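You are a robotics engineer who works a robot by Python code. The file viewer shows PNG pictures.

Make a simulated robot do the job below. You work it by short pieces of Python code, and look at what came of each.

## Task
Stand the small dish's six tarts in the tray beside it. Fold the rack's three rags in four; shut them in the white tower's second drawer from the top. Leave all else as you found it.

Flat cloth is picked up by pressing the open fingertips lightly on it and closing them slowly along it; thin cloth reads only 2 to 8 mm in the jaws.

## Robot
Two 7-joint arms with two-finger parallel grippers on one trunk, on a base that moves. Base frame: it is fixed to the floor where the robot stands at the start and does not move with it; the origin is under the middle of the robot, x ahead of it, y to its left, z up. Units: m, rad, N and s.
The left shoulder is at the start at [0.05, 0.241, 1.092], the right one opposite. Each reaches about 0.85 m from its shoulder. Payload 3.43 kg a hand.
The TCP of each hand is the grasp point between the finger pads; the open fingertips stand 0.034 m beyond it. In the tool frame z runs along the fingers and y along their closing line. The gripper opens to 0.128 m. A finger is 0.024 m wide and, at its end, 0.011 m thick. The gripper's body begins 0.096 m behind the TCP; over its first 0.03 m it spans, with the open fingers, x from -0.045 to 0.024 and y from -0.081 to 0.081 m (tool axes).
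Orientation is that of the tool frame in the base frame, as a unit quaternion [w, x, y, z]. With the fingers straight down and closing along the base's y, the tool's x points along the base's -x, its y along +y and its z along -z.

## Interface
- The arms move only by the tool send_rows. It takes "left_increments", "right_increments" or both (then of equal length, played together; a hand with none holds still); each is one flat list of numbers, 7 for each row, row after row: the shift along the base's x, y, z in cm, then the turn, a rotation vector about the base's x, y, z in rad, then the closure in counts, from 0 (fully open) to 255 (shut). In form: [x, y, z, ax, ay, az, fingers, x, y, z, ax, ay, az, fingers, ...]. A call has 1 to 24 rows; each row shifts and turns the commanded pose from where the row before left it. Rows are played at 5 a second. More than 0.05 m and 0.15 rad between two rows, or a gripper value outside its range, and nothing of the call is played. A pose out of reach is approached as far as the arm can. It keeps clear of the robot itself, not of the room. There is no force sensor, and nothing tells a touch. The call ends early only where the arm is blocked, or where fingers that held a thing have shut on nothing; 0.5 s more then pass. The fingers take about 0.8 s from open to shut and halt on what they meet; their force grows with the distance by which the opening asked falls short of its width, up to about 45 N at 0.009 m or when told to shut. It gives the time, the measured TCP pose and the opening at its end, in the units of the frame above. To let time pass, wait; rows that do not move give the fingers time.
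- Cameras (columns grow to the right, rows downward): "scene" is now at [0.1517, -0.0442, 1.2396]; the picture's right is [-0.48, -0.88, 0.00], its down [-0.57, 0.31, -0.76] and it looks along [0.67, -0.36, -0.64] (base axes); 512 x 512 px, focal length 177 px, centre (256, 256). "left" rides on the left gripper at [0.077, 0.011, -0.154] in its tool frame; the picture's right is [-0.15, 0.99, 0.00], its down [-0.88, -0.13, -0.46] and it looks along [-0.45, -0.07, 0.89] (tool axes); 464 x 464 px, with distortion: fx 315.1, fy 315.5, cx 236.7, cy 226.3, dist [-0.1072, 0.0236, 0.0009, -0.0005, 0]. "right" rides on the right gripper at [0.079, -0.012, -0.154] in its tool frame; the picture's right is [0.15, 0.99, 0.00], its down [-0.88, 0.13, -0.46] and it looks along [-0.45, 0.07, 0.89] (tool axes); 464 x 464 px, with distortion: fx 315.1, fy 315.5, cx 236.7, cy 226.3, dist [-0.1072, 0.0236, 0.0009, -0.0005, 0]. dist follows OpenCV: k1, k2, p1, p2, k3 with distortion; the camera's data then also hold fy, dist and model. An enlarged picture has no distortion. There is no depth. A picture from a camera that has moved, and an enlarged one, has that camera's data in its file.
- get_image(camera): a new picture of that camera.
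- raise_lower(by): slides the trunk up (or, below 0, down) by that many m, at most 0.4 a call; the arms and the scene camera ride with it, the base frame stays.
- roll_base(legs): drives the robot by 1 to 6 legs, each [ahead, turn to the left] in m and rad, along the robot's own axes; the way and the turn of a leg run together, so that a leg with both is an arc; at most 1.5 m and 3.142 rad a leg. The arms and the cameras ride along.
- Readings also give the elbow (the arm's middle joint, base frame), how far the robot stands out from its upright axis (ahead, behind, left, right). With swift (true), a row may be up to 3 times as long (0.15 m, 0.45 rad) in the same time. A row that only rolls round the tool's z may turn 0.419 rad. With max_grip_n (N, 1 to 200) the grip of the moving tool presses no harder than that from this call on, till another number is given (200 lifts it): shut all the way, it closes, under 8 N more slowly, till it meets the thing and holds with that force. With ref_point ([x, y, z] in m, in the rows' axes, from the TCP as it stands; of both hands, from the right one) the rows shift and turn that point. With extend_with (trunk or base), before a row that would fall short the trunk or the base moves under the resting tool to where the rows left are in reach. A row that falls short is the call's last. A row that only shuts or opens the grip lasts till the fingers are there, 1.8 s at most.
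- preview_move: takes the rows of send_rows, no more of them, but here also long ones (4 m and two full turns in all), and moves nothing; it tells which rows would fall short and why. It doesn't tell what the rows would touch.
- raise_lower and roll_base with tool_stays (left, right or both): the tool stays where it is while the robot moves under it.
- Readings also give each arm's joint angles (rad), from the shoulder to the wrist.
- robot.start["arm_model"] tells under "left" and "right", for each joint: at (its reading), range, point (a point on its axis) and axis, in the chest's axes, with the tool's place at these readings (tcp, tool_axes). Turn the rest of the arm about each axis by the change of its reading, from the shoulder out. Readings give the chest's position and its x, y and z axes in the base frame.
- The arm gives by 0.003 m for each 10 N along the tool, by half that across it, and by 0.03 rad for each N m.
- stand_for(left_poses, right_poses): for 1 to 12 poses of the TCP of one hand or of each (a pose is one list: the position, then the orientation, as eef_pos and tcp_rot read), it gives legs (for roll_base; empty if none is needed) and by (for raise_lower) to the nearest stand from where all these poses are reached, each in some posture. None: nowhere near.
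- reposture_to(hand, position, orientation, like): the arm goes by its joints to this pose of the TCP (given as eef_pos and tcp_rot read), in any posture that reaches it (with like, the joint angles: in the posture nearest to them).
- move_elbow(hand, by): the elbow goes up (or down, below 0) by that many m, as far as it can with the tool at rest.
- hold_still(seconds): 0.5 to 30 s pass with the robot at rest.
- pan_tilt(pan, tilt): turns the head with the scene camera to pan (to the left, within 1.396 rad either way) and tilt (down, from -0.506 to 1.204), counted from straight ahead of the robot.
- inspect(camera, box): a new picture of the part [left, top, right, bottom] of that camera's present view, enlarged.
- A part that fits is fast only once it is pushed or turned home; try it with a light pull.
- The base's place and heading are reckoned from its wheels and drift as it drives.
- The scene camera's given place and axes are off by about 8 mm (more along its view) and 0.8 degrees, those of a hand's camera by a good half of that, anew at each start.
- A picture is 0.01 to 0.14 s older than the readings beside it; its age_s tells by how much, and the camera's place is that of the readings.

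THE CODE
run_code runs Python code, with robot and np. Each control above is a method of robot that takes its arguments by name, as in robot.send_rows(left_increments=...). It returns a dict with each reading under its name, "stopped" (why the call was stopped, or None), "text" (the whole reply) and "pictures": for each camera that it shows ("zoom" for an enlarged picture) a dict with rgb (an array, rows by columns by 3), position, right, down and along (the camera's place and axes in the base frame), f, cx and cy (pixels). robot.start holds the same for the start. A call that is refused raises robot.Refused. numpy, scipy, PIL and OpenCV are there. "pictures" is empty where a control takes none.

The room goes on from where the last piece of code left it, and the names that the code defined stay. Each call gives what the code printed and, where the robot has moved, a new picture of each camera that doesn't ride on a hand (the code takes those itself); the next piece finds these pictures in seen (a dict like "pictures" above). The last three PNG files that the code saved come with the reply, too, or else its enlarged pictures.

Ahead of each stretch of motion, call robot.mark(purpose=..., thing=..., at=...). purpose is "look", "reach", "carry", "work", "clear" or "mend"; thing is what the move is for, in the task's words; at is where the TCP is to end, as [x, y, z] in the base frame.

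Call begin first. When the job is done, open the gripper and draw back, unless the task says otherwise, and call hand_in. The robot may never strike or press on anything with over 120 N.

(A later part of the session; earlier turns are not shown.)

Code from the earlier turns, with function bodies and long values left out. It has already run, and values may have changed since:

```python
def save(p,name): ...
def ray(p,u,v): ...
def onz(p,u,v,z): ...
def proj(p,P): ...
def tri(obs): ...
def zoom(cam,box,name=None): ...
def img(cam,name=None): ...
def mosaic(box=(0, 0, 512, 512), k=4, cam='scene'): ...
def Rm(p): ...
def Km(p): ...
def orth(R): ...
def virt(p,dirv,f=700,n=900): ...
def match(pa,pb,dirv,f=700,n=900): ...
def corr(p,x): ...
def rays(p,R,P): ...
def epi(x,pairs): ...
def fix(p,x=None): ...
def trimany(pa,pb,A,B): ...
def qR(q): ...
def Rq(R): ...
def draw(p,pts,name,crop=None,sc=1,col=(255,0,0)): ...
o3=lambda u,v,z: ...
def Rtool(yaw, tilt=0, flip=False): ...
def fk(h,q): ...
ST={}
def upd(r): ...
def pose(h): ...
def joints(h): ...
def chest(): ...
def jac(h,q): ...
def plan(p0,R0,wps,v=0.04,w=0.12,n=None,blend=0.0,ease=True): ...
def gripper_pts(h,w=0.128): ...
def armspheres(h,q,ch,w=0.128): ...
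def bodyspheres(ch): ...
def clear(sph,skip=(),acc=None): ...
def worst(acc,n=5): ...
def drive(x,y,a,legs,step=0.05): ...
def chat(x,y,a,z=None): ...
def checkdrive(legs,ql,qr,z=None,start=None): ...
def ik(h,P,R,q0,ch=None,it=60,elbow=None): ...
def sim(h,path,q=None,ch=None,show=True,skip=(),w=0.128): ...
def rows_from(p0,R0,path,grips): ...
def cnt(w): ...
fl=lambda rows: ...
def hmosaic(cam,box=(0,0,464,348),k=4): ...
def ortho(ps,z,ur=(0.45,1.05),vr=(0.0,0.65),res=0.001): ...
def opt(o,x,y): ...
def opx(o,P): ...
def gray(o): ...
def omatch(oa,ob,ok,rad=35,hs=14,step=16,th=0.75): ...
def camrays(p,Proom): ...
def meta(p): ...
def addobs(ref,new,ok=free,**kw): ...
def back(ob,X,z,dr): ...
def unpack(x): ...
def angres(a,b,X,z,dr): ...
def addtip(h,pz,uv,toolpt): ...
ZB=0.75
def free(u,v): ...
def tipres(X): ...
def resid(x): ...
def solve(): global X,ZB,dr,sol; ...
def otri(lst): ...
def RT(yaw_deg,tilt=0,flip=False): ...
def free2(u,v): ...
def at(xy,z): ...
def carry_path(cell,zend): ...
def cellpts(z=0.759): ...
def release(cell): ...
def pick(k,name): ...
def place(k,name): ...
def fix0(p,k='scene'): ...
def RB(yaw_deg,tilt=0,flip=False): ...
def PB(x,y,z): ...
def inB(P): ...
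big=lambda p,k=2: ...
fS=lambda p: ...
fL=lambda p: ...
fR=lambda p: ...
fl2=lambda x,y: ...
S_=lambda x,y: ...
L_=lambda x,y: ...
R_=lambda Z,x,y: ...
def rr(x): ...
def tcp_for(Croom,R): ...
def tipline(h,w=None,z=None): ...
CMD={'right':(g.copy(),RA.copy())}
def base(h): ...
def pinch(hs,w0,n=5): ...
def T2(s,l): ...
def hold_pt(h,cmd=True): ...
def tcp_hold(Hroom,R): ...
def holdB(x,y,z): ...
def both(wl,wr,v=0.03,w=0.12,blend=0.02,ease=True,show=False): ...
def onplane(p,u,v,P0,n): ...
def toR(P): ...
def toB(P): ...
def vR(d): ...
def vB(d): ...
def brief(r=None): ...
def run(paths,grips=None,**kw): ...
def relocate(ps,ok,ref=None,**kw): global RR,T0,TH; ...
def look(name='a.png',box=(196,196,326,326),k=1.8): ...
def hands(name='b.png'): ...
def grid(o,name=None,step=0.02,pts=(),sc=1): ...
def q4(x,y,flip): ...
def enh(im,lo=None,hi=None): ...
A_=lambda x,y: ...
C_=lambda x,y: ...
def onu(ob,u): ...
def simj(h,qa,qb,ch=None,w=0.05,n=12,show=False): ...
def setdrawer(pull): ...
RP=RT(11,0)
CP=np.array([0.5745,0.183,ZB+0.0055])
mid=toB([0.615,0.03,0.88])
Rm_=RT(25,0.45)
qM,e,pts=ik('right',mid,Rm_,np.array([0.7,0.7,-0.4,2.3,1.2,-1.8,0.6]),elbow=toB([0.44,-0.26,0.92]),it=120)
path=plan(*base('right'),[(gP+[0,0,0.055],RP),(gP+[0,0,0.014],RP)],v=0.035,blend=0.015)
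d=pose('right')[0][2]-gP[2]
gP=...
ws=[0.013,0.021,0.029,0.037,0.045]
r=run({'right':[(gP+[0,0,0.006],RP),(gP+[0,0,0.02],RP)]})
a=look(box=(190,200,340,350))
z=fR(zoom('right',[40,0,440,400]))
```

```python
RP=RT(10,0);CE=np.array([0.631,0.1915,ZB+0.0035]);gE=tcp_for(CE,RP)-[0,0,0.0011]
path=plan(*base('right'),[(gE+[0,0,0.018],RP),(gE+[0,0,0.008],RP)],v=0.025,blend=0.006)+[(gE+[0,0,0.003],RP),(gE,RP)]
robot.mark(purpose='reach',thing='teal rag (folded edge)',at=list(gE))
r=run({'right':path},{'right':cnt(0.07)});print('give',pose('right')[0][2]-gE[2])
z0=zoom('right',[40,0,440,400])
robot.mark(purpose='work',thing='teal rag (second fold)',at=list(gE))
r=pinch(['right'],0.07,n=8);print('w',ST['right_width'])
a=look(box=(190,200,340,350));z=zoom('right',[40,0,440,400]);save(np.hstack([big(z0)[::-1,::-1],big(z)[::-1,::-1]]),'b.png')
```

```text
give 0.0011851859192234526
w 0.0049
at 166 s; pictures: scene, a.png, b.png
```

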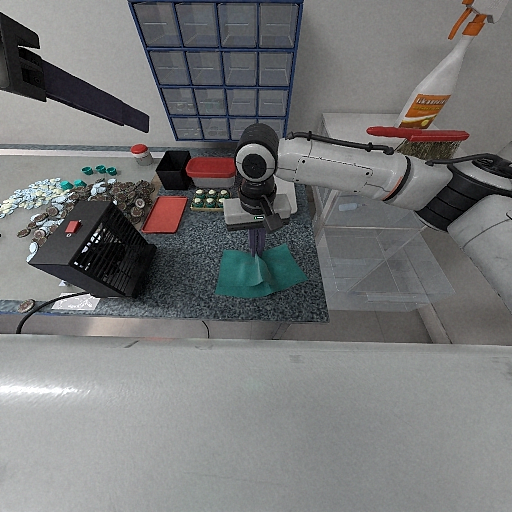

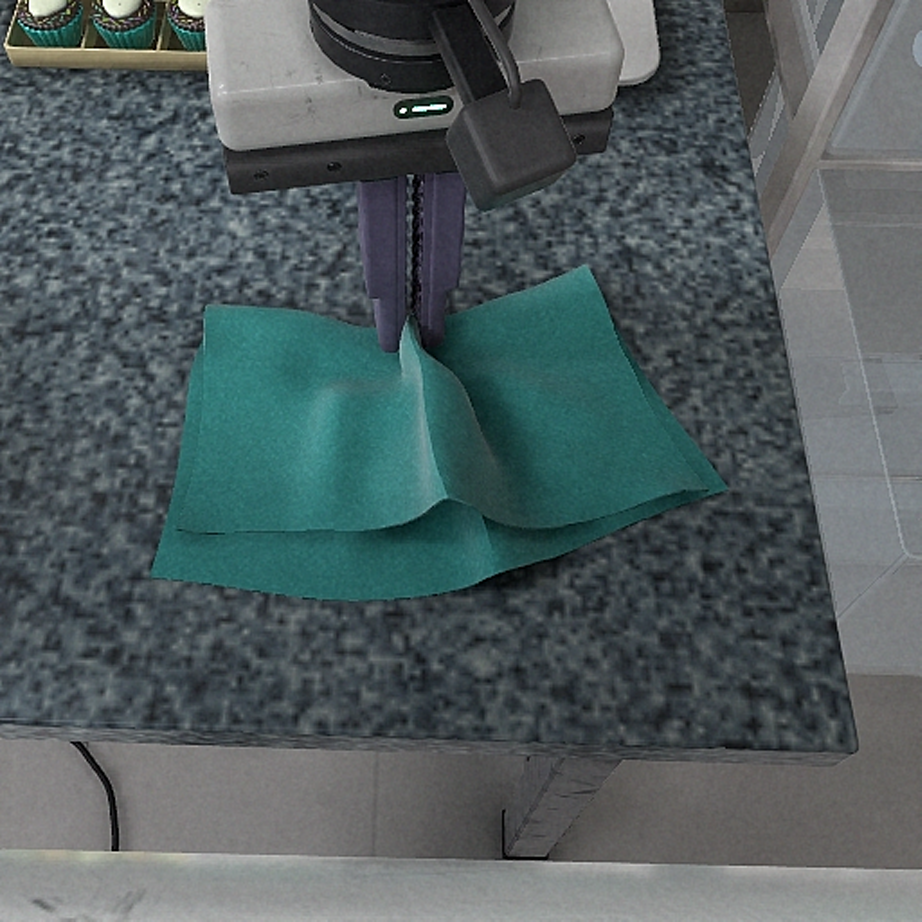

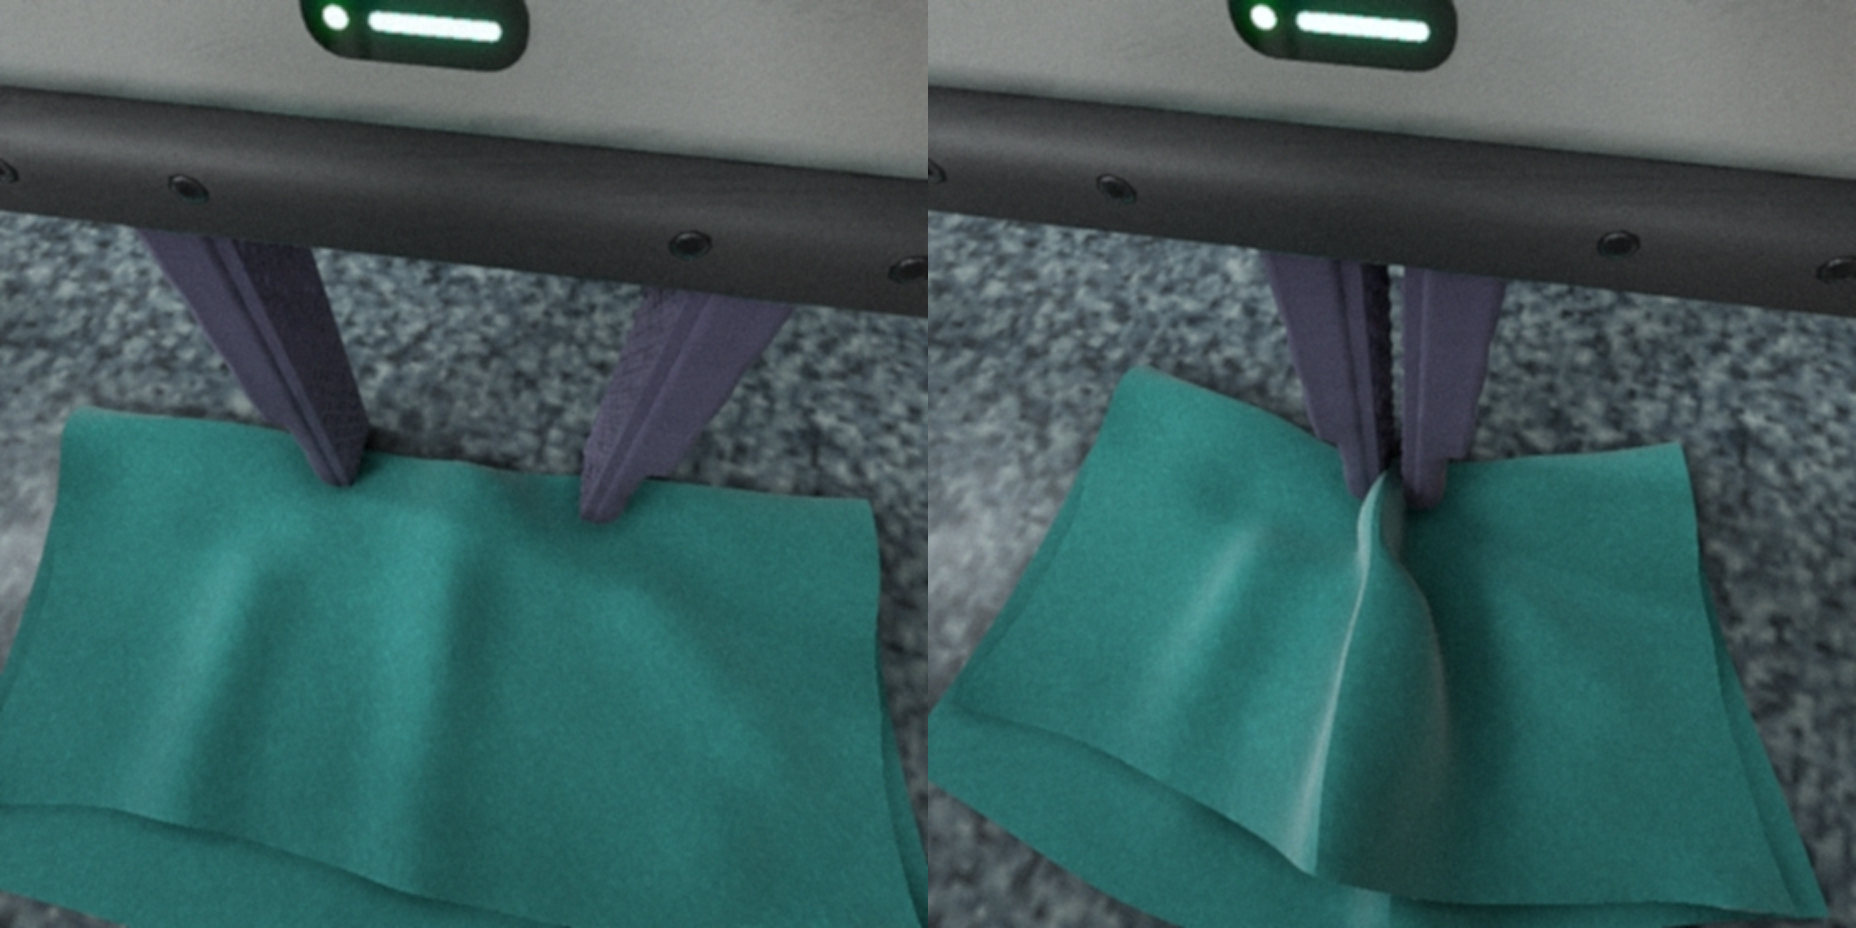

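```python
g1=gE+[0,0,0.009];g2=toB([0.592,0.180,toR(g1)[2]+0.001])
robot.mark(purpose='reach',thing='teal rag (ridge)',at=list(g2))
r=run({'right':[(gE+[0,0,0.005],RP),(g1,RP)]})
r=run({'right':[(g1,RP)]*2+plan(g1,RP,[(g2,RP)],v=0.014)},{'right':[cnt(0.025),cnt(0.05)]})
a=look(box=(190,200,340,350));z=fR(zoom('right',[40,0,440,400]));save(big(z)[::-1,::-1],'b.png')
```

```text
at 169 s; pictures: scene, a.png, b.png
```

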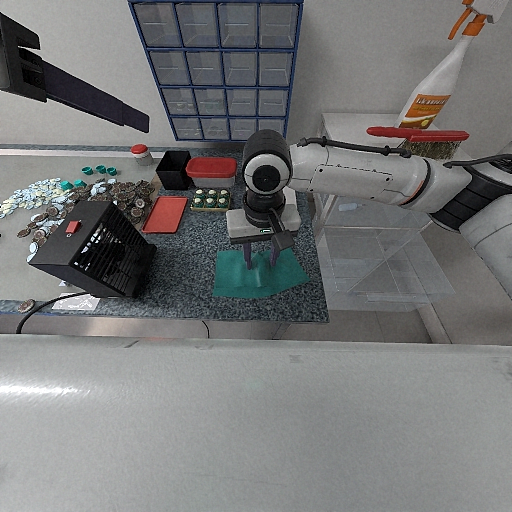

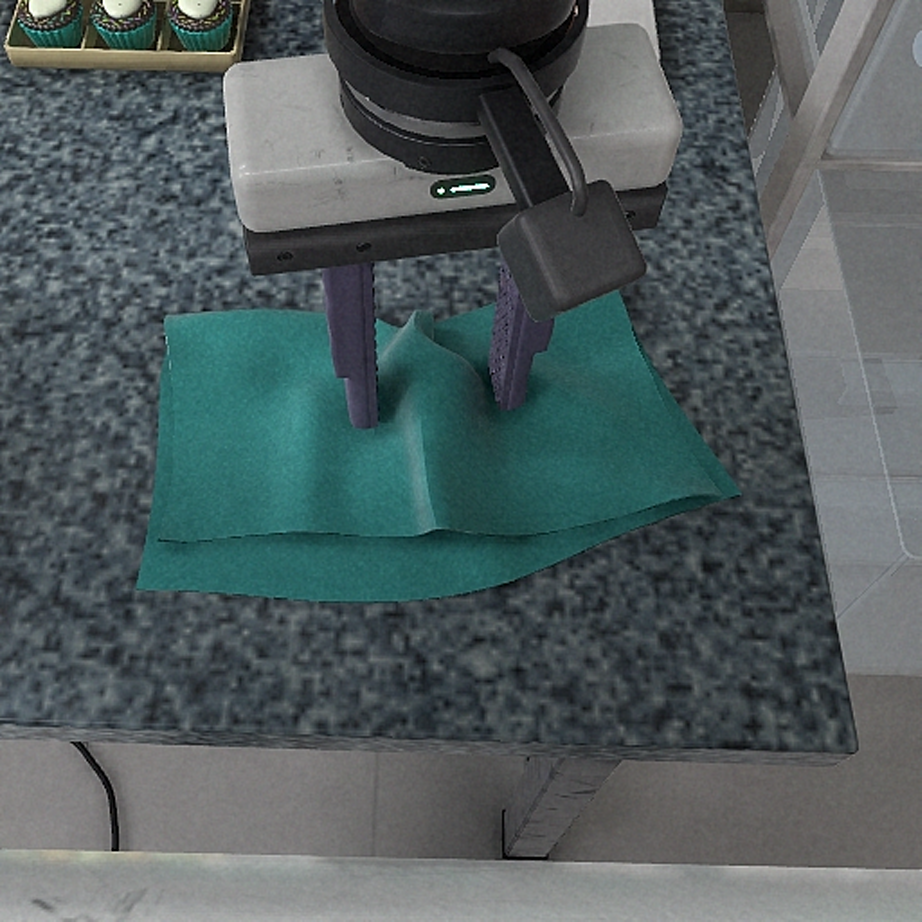

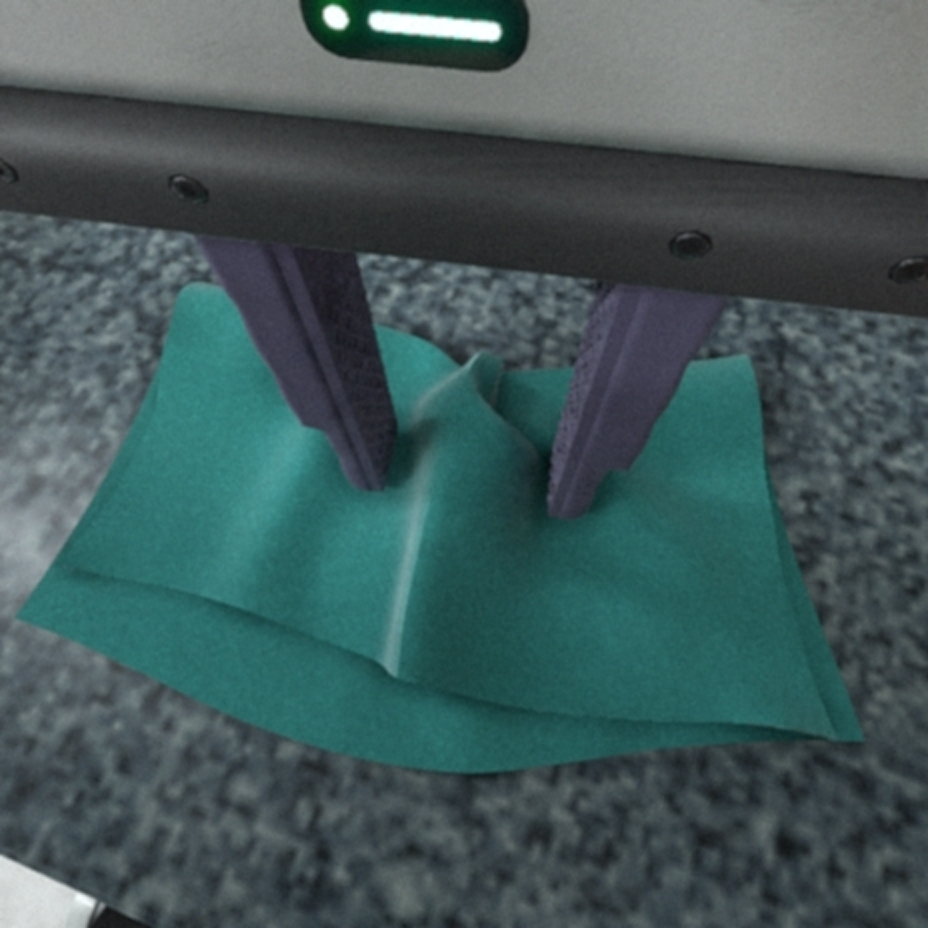

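```python
g3=toB([0.597,0.181,toR(gE)[2]+0.0011+0.0022])
r=run({'right':[(g3+[0,0,0.002],RP),(g3,RP)]})
r=pinch(['right'],0.05,n=6);print('w',ST['right_width'])
a=look(box=(190,200,340,350));z=fR(zoom('right',[40,0,440,400]));save(big(z)[::-1,::-1],'b.png')
```

```text
w 0.0071
at 177 s; pictures: scene, a.png, b.png
```

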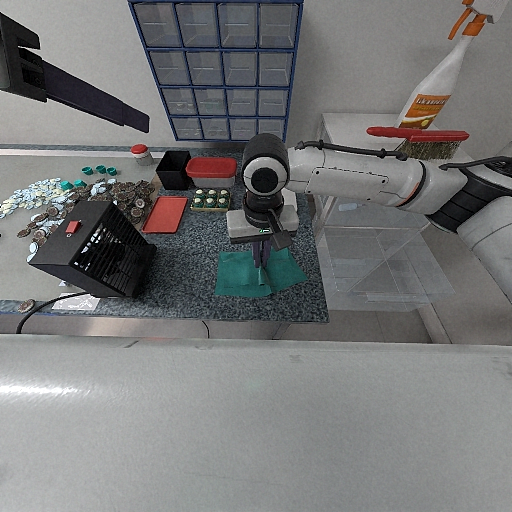

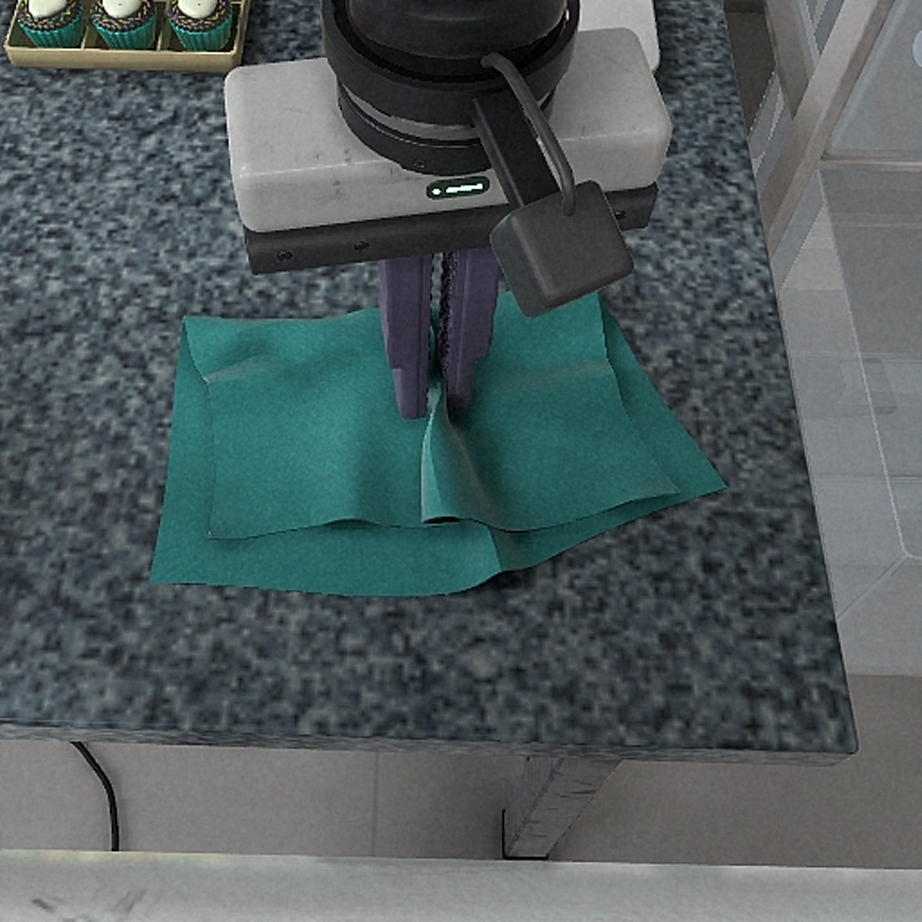

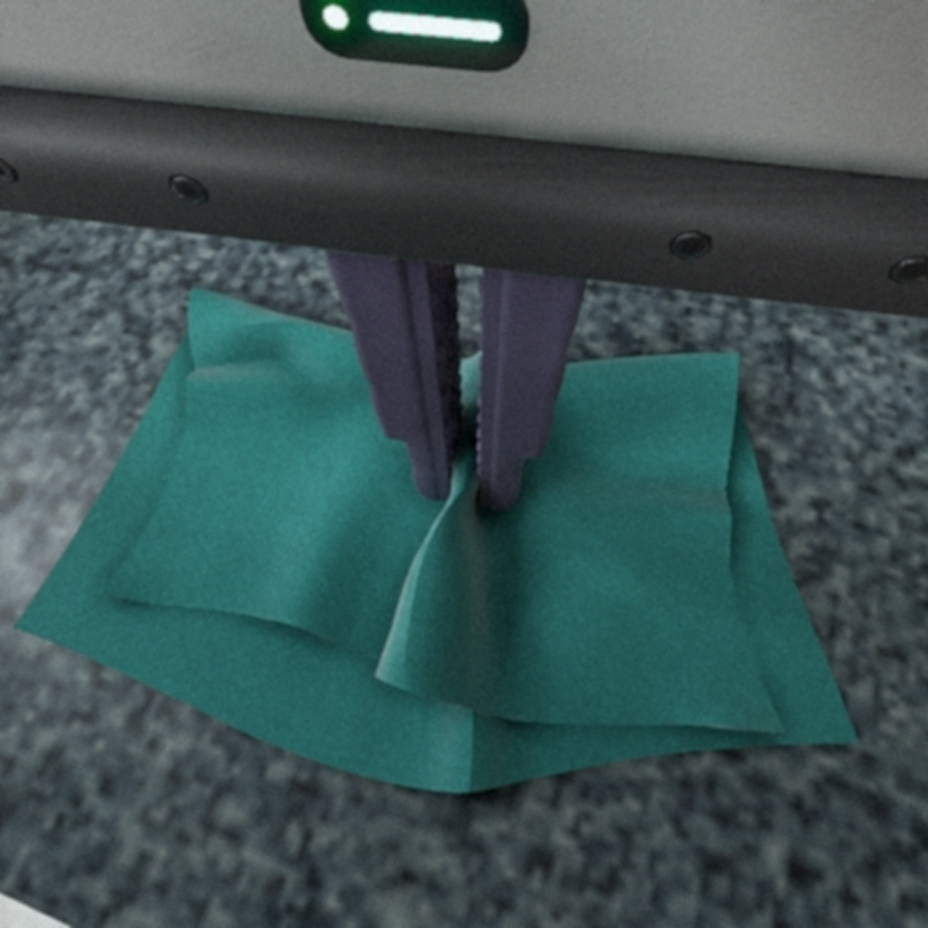

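```python
up1=g3+[0,0,0.145]
path=plan(*base('right'),[(up1,RP)],v=0.02)
sim('right',path,show=False,w=0.007)
robot.mark(purpose='work',thing='teal rag (second fold)',at=list(up1))
r=run({'right':path});brief(r)
a=look(box=(190,180,340,330));l,r_=hands()
```

```text
right err 0.0 q [ 1.66  0.23 -1.24  1.76  1.72 -1.9   1.4 ] elb [ 0.578 -0.102  1.07 ] [('bench', 'r.finger', 0.016), ('leg', 'r.finger', 0.092), ('bench', 'r.body', 0.146), ('bench', 'r.wrist', 0.155), ('scale', 'r.finger', 0.169)]
stopped: None  t 179.1
left tcp [0.6673 0.4023 1.0594] hold [0.6844 0.3945 1.0331] z-axis [ 0.714 -0.326 -0.62 ] y-axis [0.416 0.909 0.001] w 0.0423 elbow [0.413 0.705 1.026] q [ 1.4   1.12 -0.65  2.29  1.44 -1.5   0.67]
right tcp [0.597  0.1812 0.932 ] hold [0.5883 0.1795 0.901 ] z-axis [ 0.005 -0.003 -1.   ] y-axis [-0.179  0.984 -0.004] w 0.007 elbow [ 0.568 -0.112  1.113] q [ 1.82  0.26 -1.42  1.76  1.85 -1.74  1.36]
base uv [0.2228 0.1883] head 0.2 chest z 1.0352 out [0.49, 0.28, 0.59, 0.36]
at 180 s; pictures: scene, a.png, b.png
```

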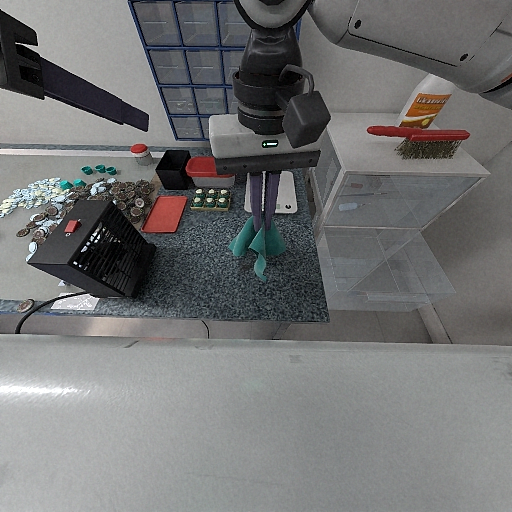

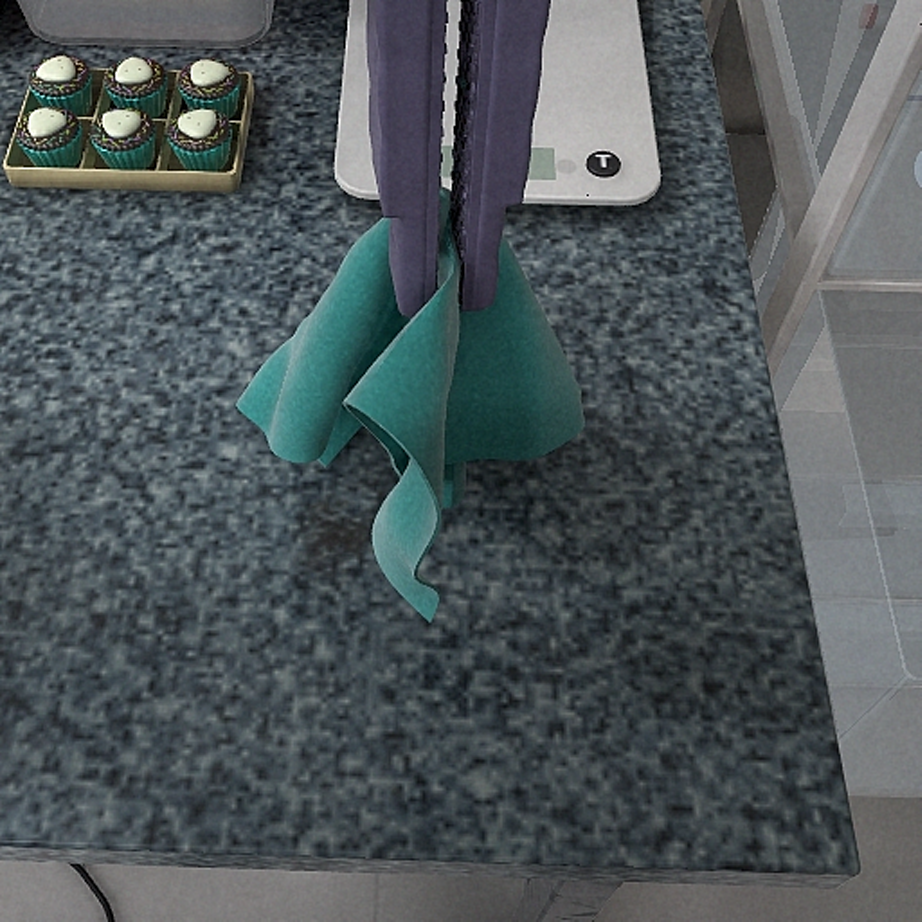

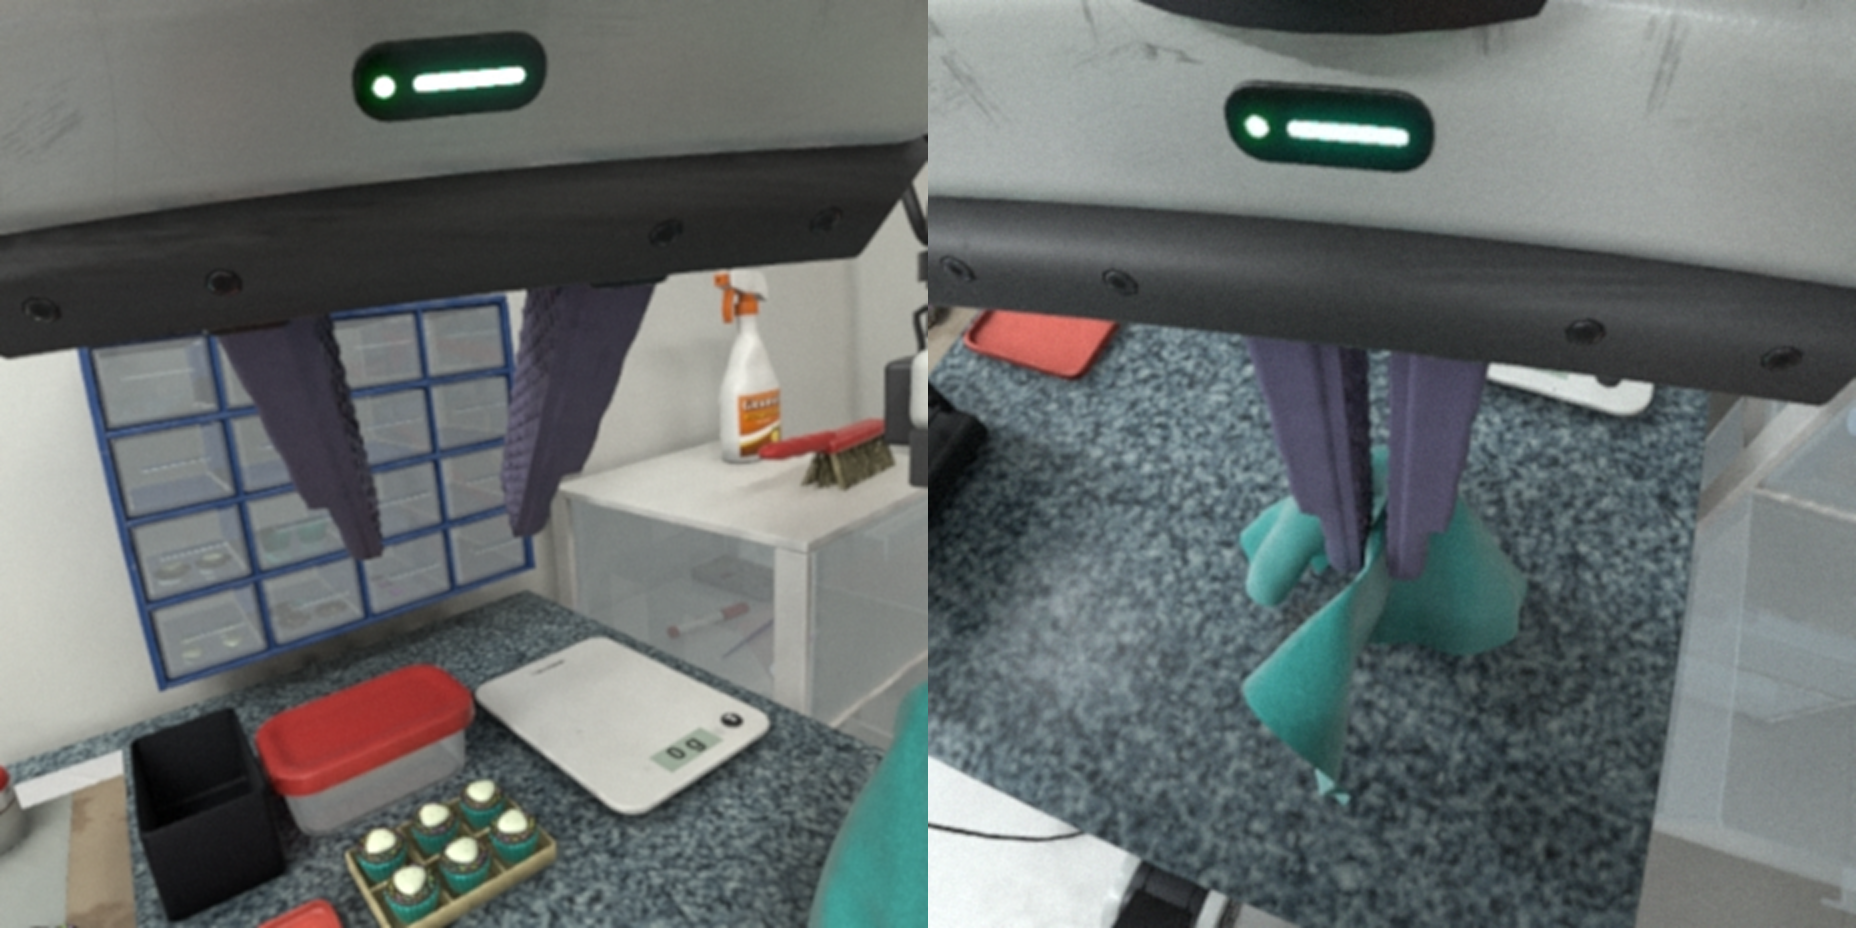

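```python
a=look(box=(222,210,302,290),k=2);z=fR(zoom('right',[140,50,340,250]));save(big(z)[::-1,::-1],'b.png')
```

```text
at 181 s; pictures: a.png, b.png
```

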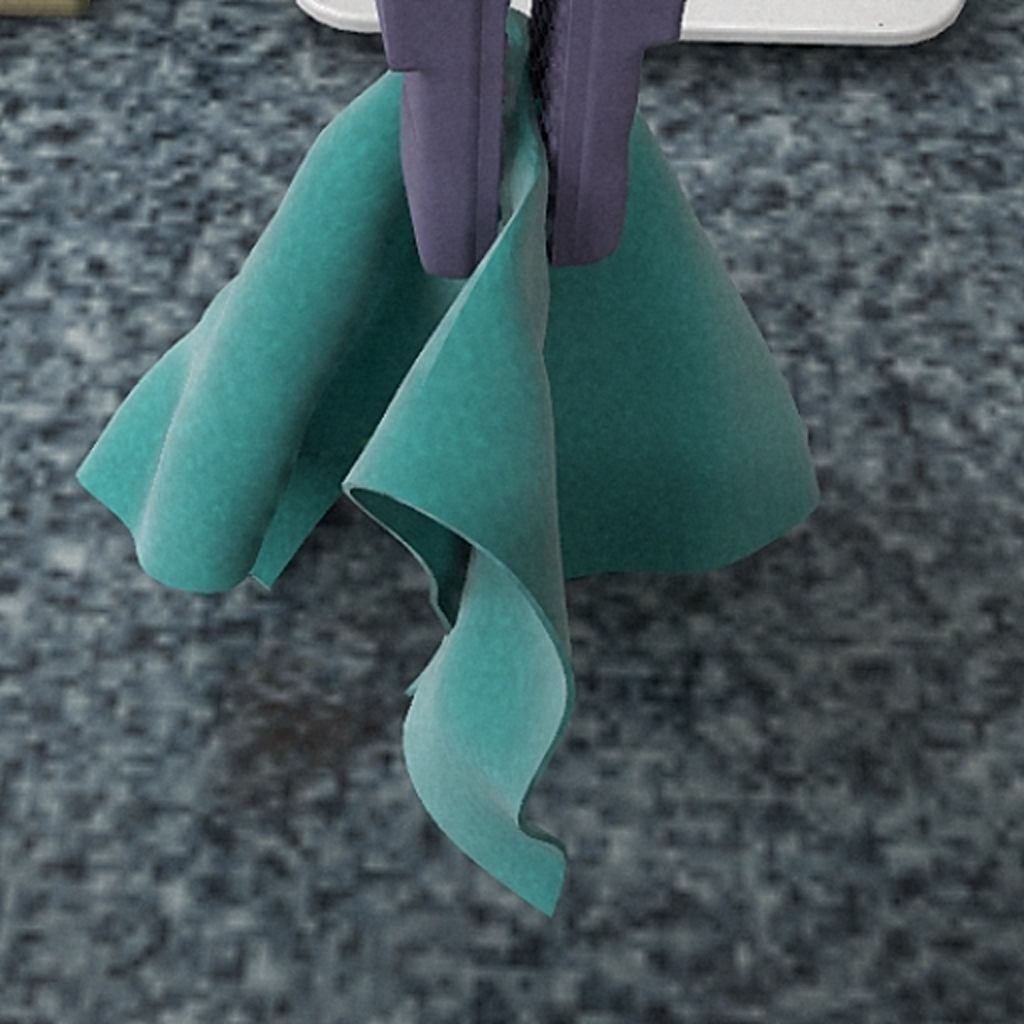

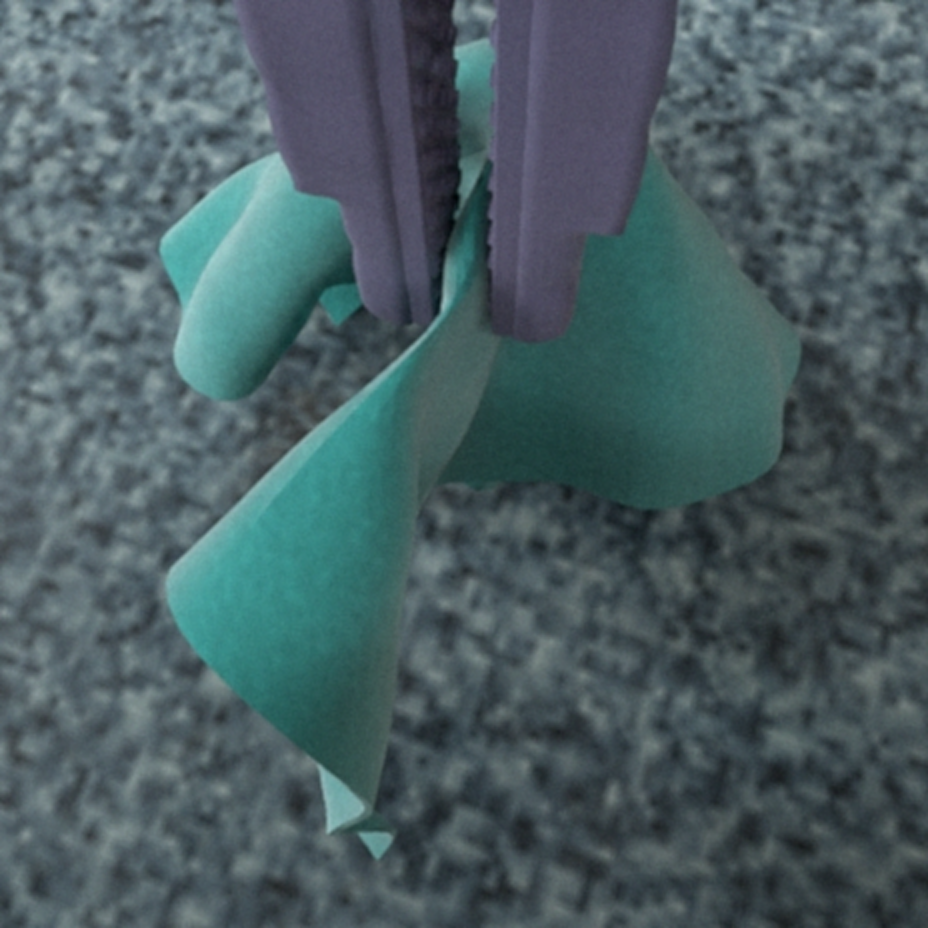

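```python
def T3(s,l):
    P,e=tri([(a,s[0]/2,s[1]/2),(z,*fl2(*l))]);return toR(P),round(e[0],4)
for nm,s,l in [('corner',(553,915),(377,858)),('edge R',(565,850),(396,832)),('kink',(520,822),(372,815)),('corner2?',(408,693),(329,833)),('lobe',(345,485),(168,585)),('left lower',(268,588),(338,324)),('left fold',(78,475),(161,246)),('right fold',(820,490),(800,348))]: print(nm,T3(s,l))
for s in [(553,915),(408,693),(403,750),(450,850),(572,690),(447,630)]:
    o,d=ray(a,s[0]/2,s[1]/2);pts=np.array([o+d*(zz-o[2])/d[2] for zz in(0.76,0.78,0.80,0.82,0.84)]);print(s,(928-2*proj(z,pts)).round(0).tolist(),toR(pts[[0,-1]]).round(3).tolist())
```

```text
corner (array([0.5151, 0.1703, 0.822 ]), 0.0)
edge R (array([0.5202, 0.1685, 0.8353]), 0.0006)
kink (array([0.5217, 0.1743, 0.8412]), 0.0021)
corner2? (array([0.5189, 0.1839, 0.884 ]), 0.0098)
lobe (array([0.5384, 0.2022, 0.9085]), 0.0005)
left lower (array([0.6244, 0.2279, 0.746 ]), 0.0005)
left fold (array([0.6122, 0.2601, 0.804 ]), 0.0007)
right fold (array([0.6579, 0.1087, 0.7413]), 0.0025)
(553, 915) [[452.0, 722.0], [432.0, 759.0], [408.0, 802.0], [380.0, 853.0], [347.0, 913.0]] [[0.543, 0.167, 0.76], [0.507, 0.171, 0.84]]
(408, 693) [[402.0, 470.0], [382.0, 499.0], [359.0, 533.0], [332.0, 572.0], [300.0, 619.0]] [[0.591, 0.197, 0.76], [0.546, 0.195, 0.84]]
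(403, 750) [[380.0, 522.0], [360.0, 553.0], [336.0, 589.0], [308.0, 631.0], [274.0, 680.0]] [[0.578, 0.197, 0.76], [0.535, 0.195, 0.84]]
(450, 850) [[388.0, 630.0], [366.0, 665.0], [342.0, 704.0], [313.0, 751.0], [278.0, 806.0]] [[0.556, 0.187, 0.76], [0.518, 0.187, 0.84]]
(572, 690) [[538.0, 509.0], [520.0, 539.0], [500.0, 574.0], [476.0, 615.0], [448.0, 664.0]] [[0.593, 0.163, 0.76], [0.547, 0.168, 0.84]]
(447, 630) [[453.0, 420.0], [434.0, 447.0], [413.0, 479.0], [388.0, 517.0], [358.0, 562.0]] [[0.607, 0.189, 0.76], [0.558, 0.189, 0.84]]
at 181 s; pictures: none, as the robot has not moved
```

```python
p,R=base('right');end=toB([0.612,0.181,ZB+0.034+0.016])
path=plan(p,R,[(toB([0.597,0.181,0.86]),RP),(end,RP)],v=0.022,blend=0.015)
robot.mark(purpose='mend',thing='teal rag (set down to spread again)',at=list(end))
r=run({'right':path})
out=toB([0.60,0.10,0.875]);Ro=RT(45,0.3)
pth=[(end,RP)]*3+plan(end,RP,[(end+[0,0,0.05],RP),(out,Ro)],v=0.03,blend=0.015)
sim('right',pth,show=False,w=0.06)
r=run({'right':pth},{'right':[cnt(0.025),cnt(0.045),cnt(0.06)]})
a=look(box=(195,200,335,340),k=2);z=fR(zoom('right',[20,0,420,400]));save(big(z)[::-1,::-1],'b.png')
```

```text
right err 0.0 q [ 1.69  0.74 -1.46  2.24  1.56 -1.45  0.73] elb [ 0.515 -0.246  1.067] [('bench', 'r.finger', 0.017), ('leg', 'r.finger', 0.088), ('bench', 'r.body', 0.147), ('scale', 'r.finger', 0.149), ('bench', 'r.wrist', 0.156)]
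at 186 s; pictures: scene, a.png, b.png
```

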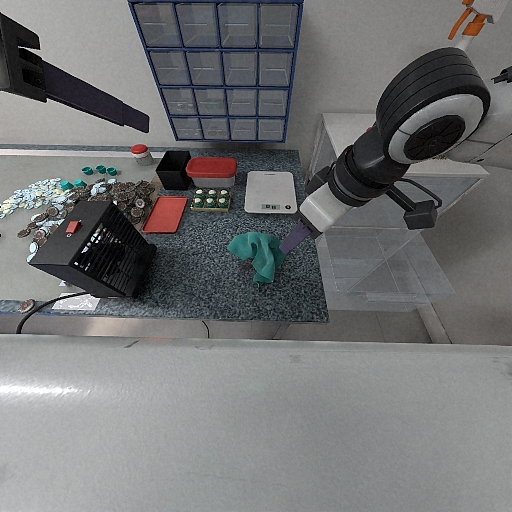

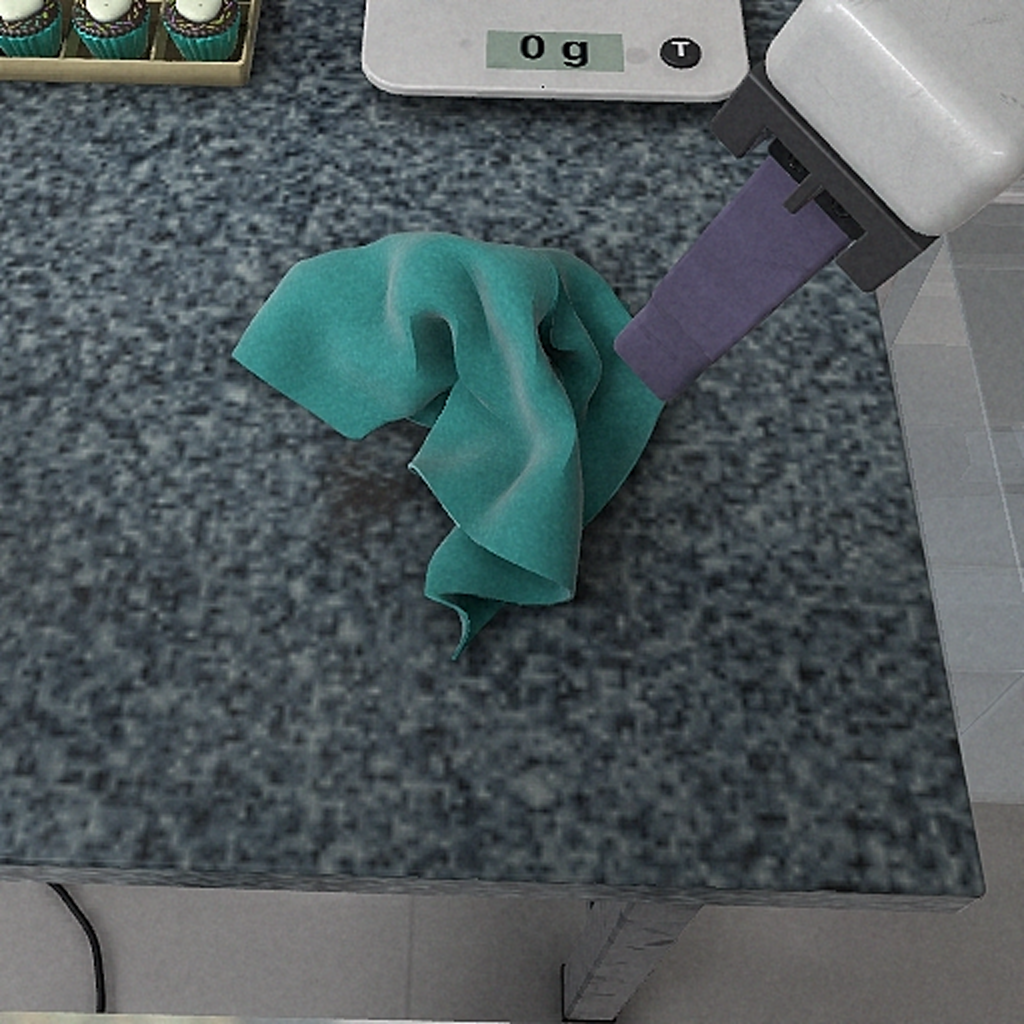

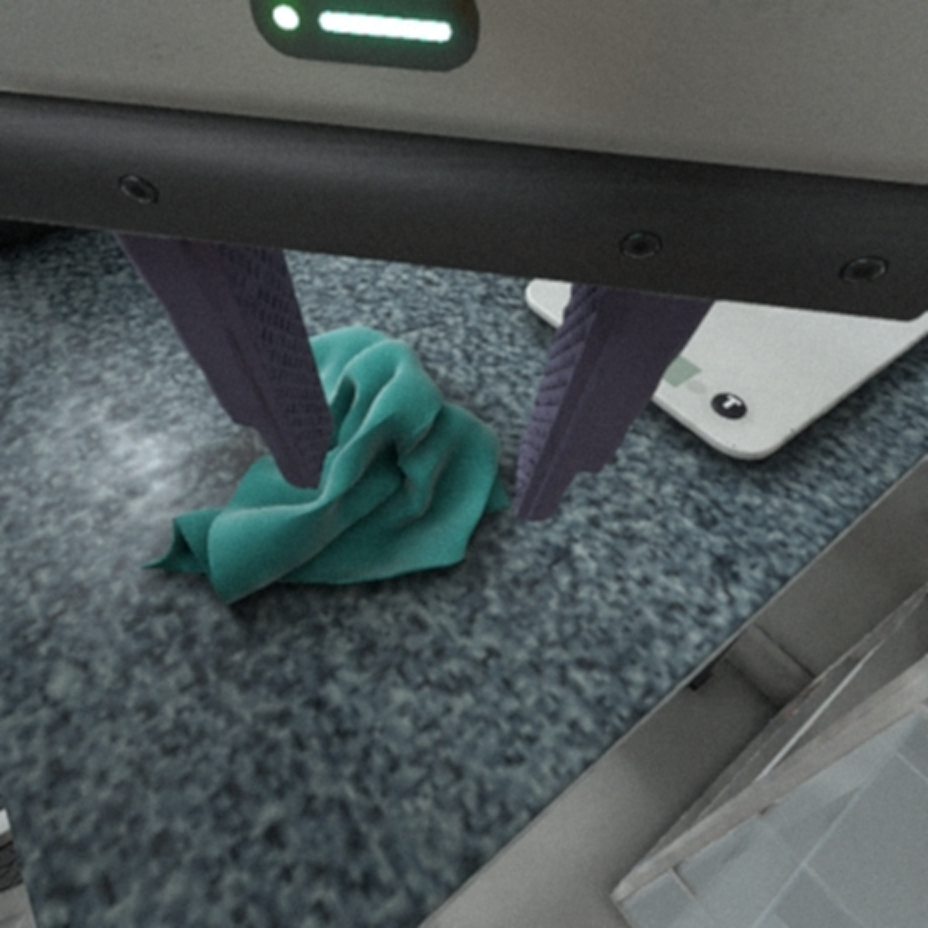

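```python
a=fS(zoom('scene',[240,255,285,300]));z=fR(zoom('right',[265,105,375,215]))
save(np.hstack([big(a,928/512),big(z)[::-1,::-1]]),'a.png')
```

```text
at 186 s; pictures: a.png
```

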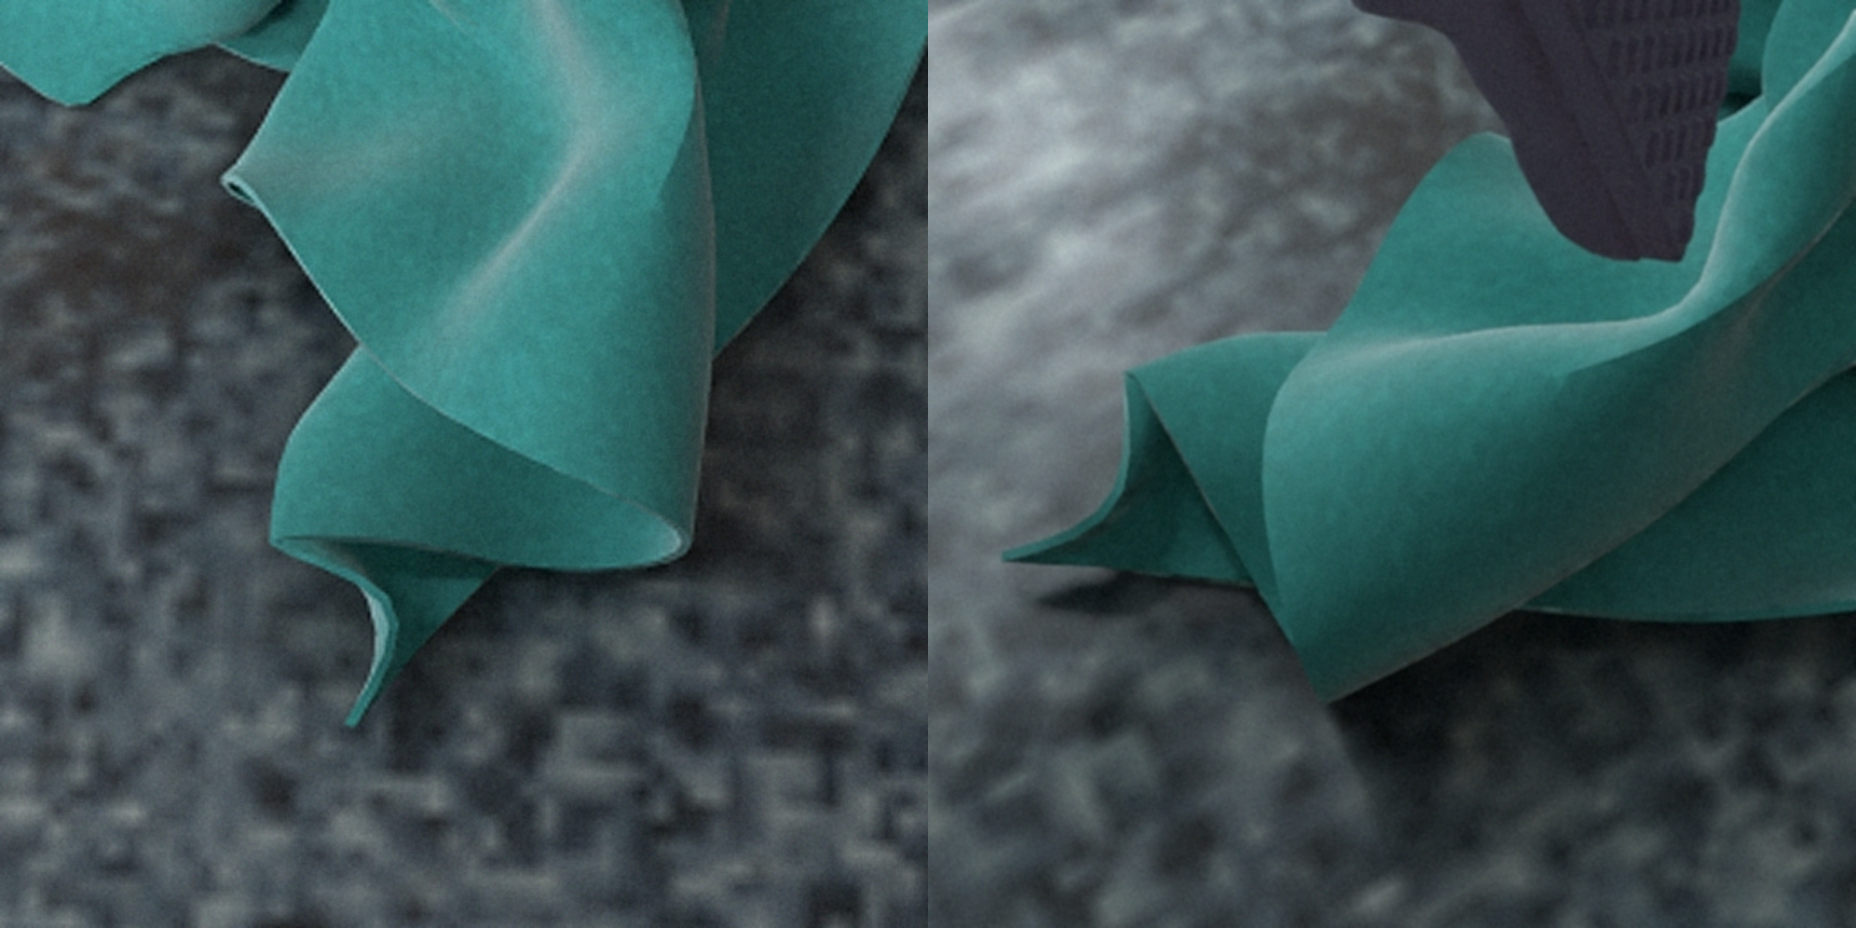

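```python
def T4(s,l,A=None,Z=None):
    A=a if A is None else A;Z=z if Z is None else Z
    P,e=tri([(A,s[0]*512/928,s[1]*512/928),(Z,*fl2(l[0]-928,l[1]))]);return toR(P),round(e[0],4)
for nm,s,l in [('corner',(350,725),(1003,556)),('kink',(388,605),(1103,515)),('top',(273,540),(1128,373)),('side',(495,568),(1252,583)),('lobe',(688,550),(1328,700)),('left lobe',(225,180),(1485,132))]: print(nm,T4(s,l))
```

```text
corner (array([0.524 , 0.187 , 0.7519]), 0.0)
kink (array([0.5357, 0.1823, 0.7579]), 0.0012)
top (array([0.5441, 0.1967, 0.7592]), 0.0002)
side (array([0.5454, 0.1697, 0.7498]), 0.0003)
lobe (array([0.5452, 0.1469, 0.7579]), 0.0001)
left lobe (array([0.5935, 0.2047, 0.7602]), 0.0001)
at 186 s; pictures: none, as the robot has not moved
```

```python
RC=RT(-10,0);gC=toB([0.5275,0.1835,ZB+0.034+0.0003])
path=plan(*base('right'),[(gC+vB([0,0,0.045]),RC),(gC+[0,0,0.012],RC)],v=0.03,blend=0.012)+[(gC+[0,0,0.004],RC),(gC,RC)]
sim('right',path,show=False,w=0.026)
robot.mark(purpose='mend',thing='teal rag (take a corner)',at=list(gC))
r=run({'right':path},{'right':cnt(0.026)});print('give',pose('right')[0][2]-gC[2])
z0=zoom('right',[170,100,310,240])
r=run({'right':[(gC,RC)]*3},{'right':[cnt(0.019),cnt(0.013),255]});print('w',ST['right_width'])
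z=zoom('right',[170,100,310,240]);save(np.hstack([big(z0)[::-1,::-1],big(z)[::-1,::-1]]),'b.png')
```

```text
right err 0.0 q [ 1.57  0.26 -1.63  2.06  1.54 -1.52  1.98] elb [ 0.578 -0.112  1.035] [('bench', 'r.finger', 0.001), ('leg', 'r.finger', 0.069), ('bench', 'r.body', 0.131), ('bench', 'r.wrist', 0.14), ('leg', 'r.body', 0.158)]
right off by mm [0.3 0.8 2.5]
give 0.0024851859192234205
right off by mm [0.8 1.4 2.8]
w 0.0061
at 195 s; pictures: scene, b.png
```

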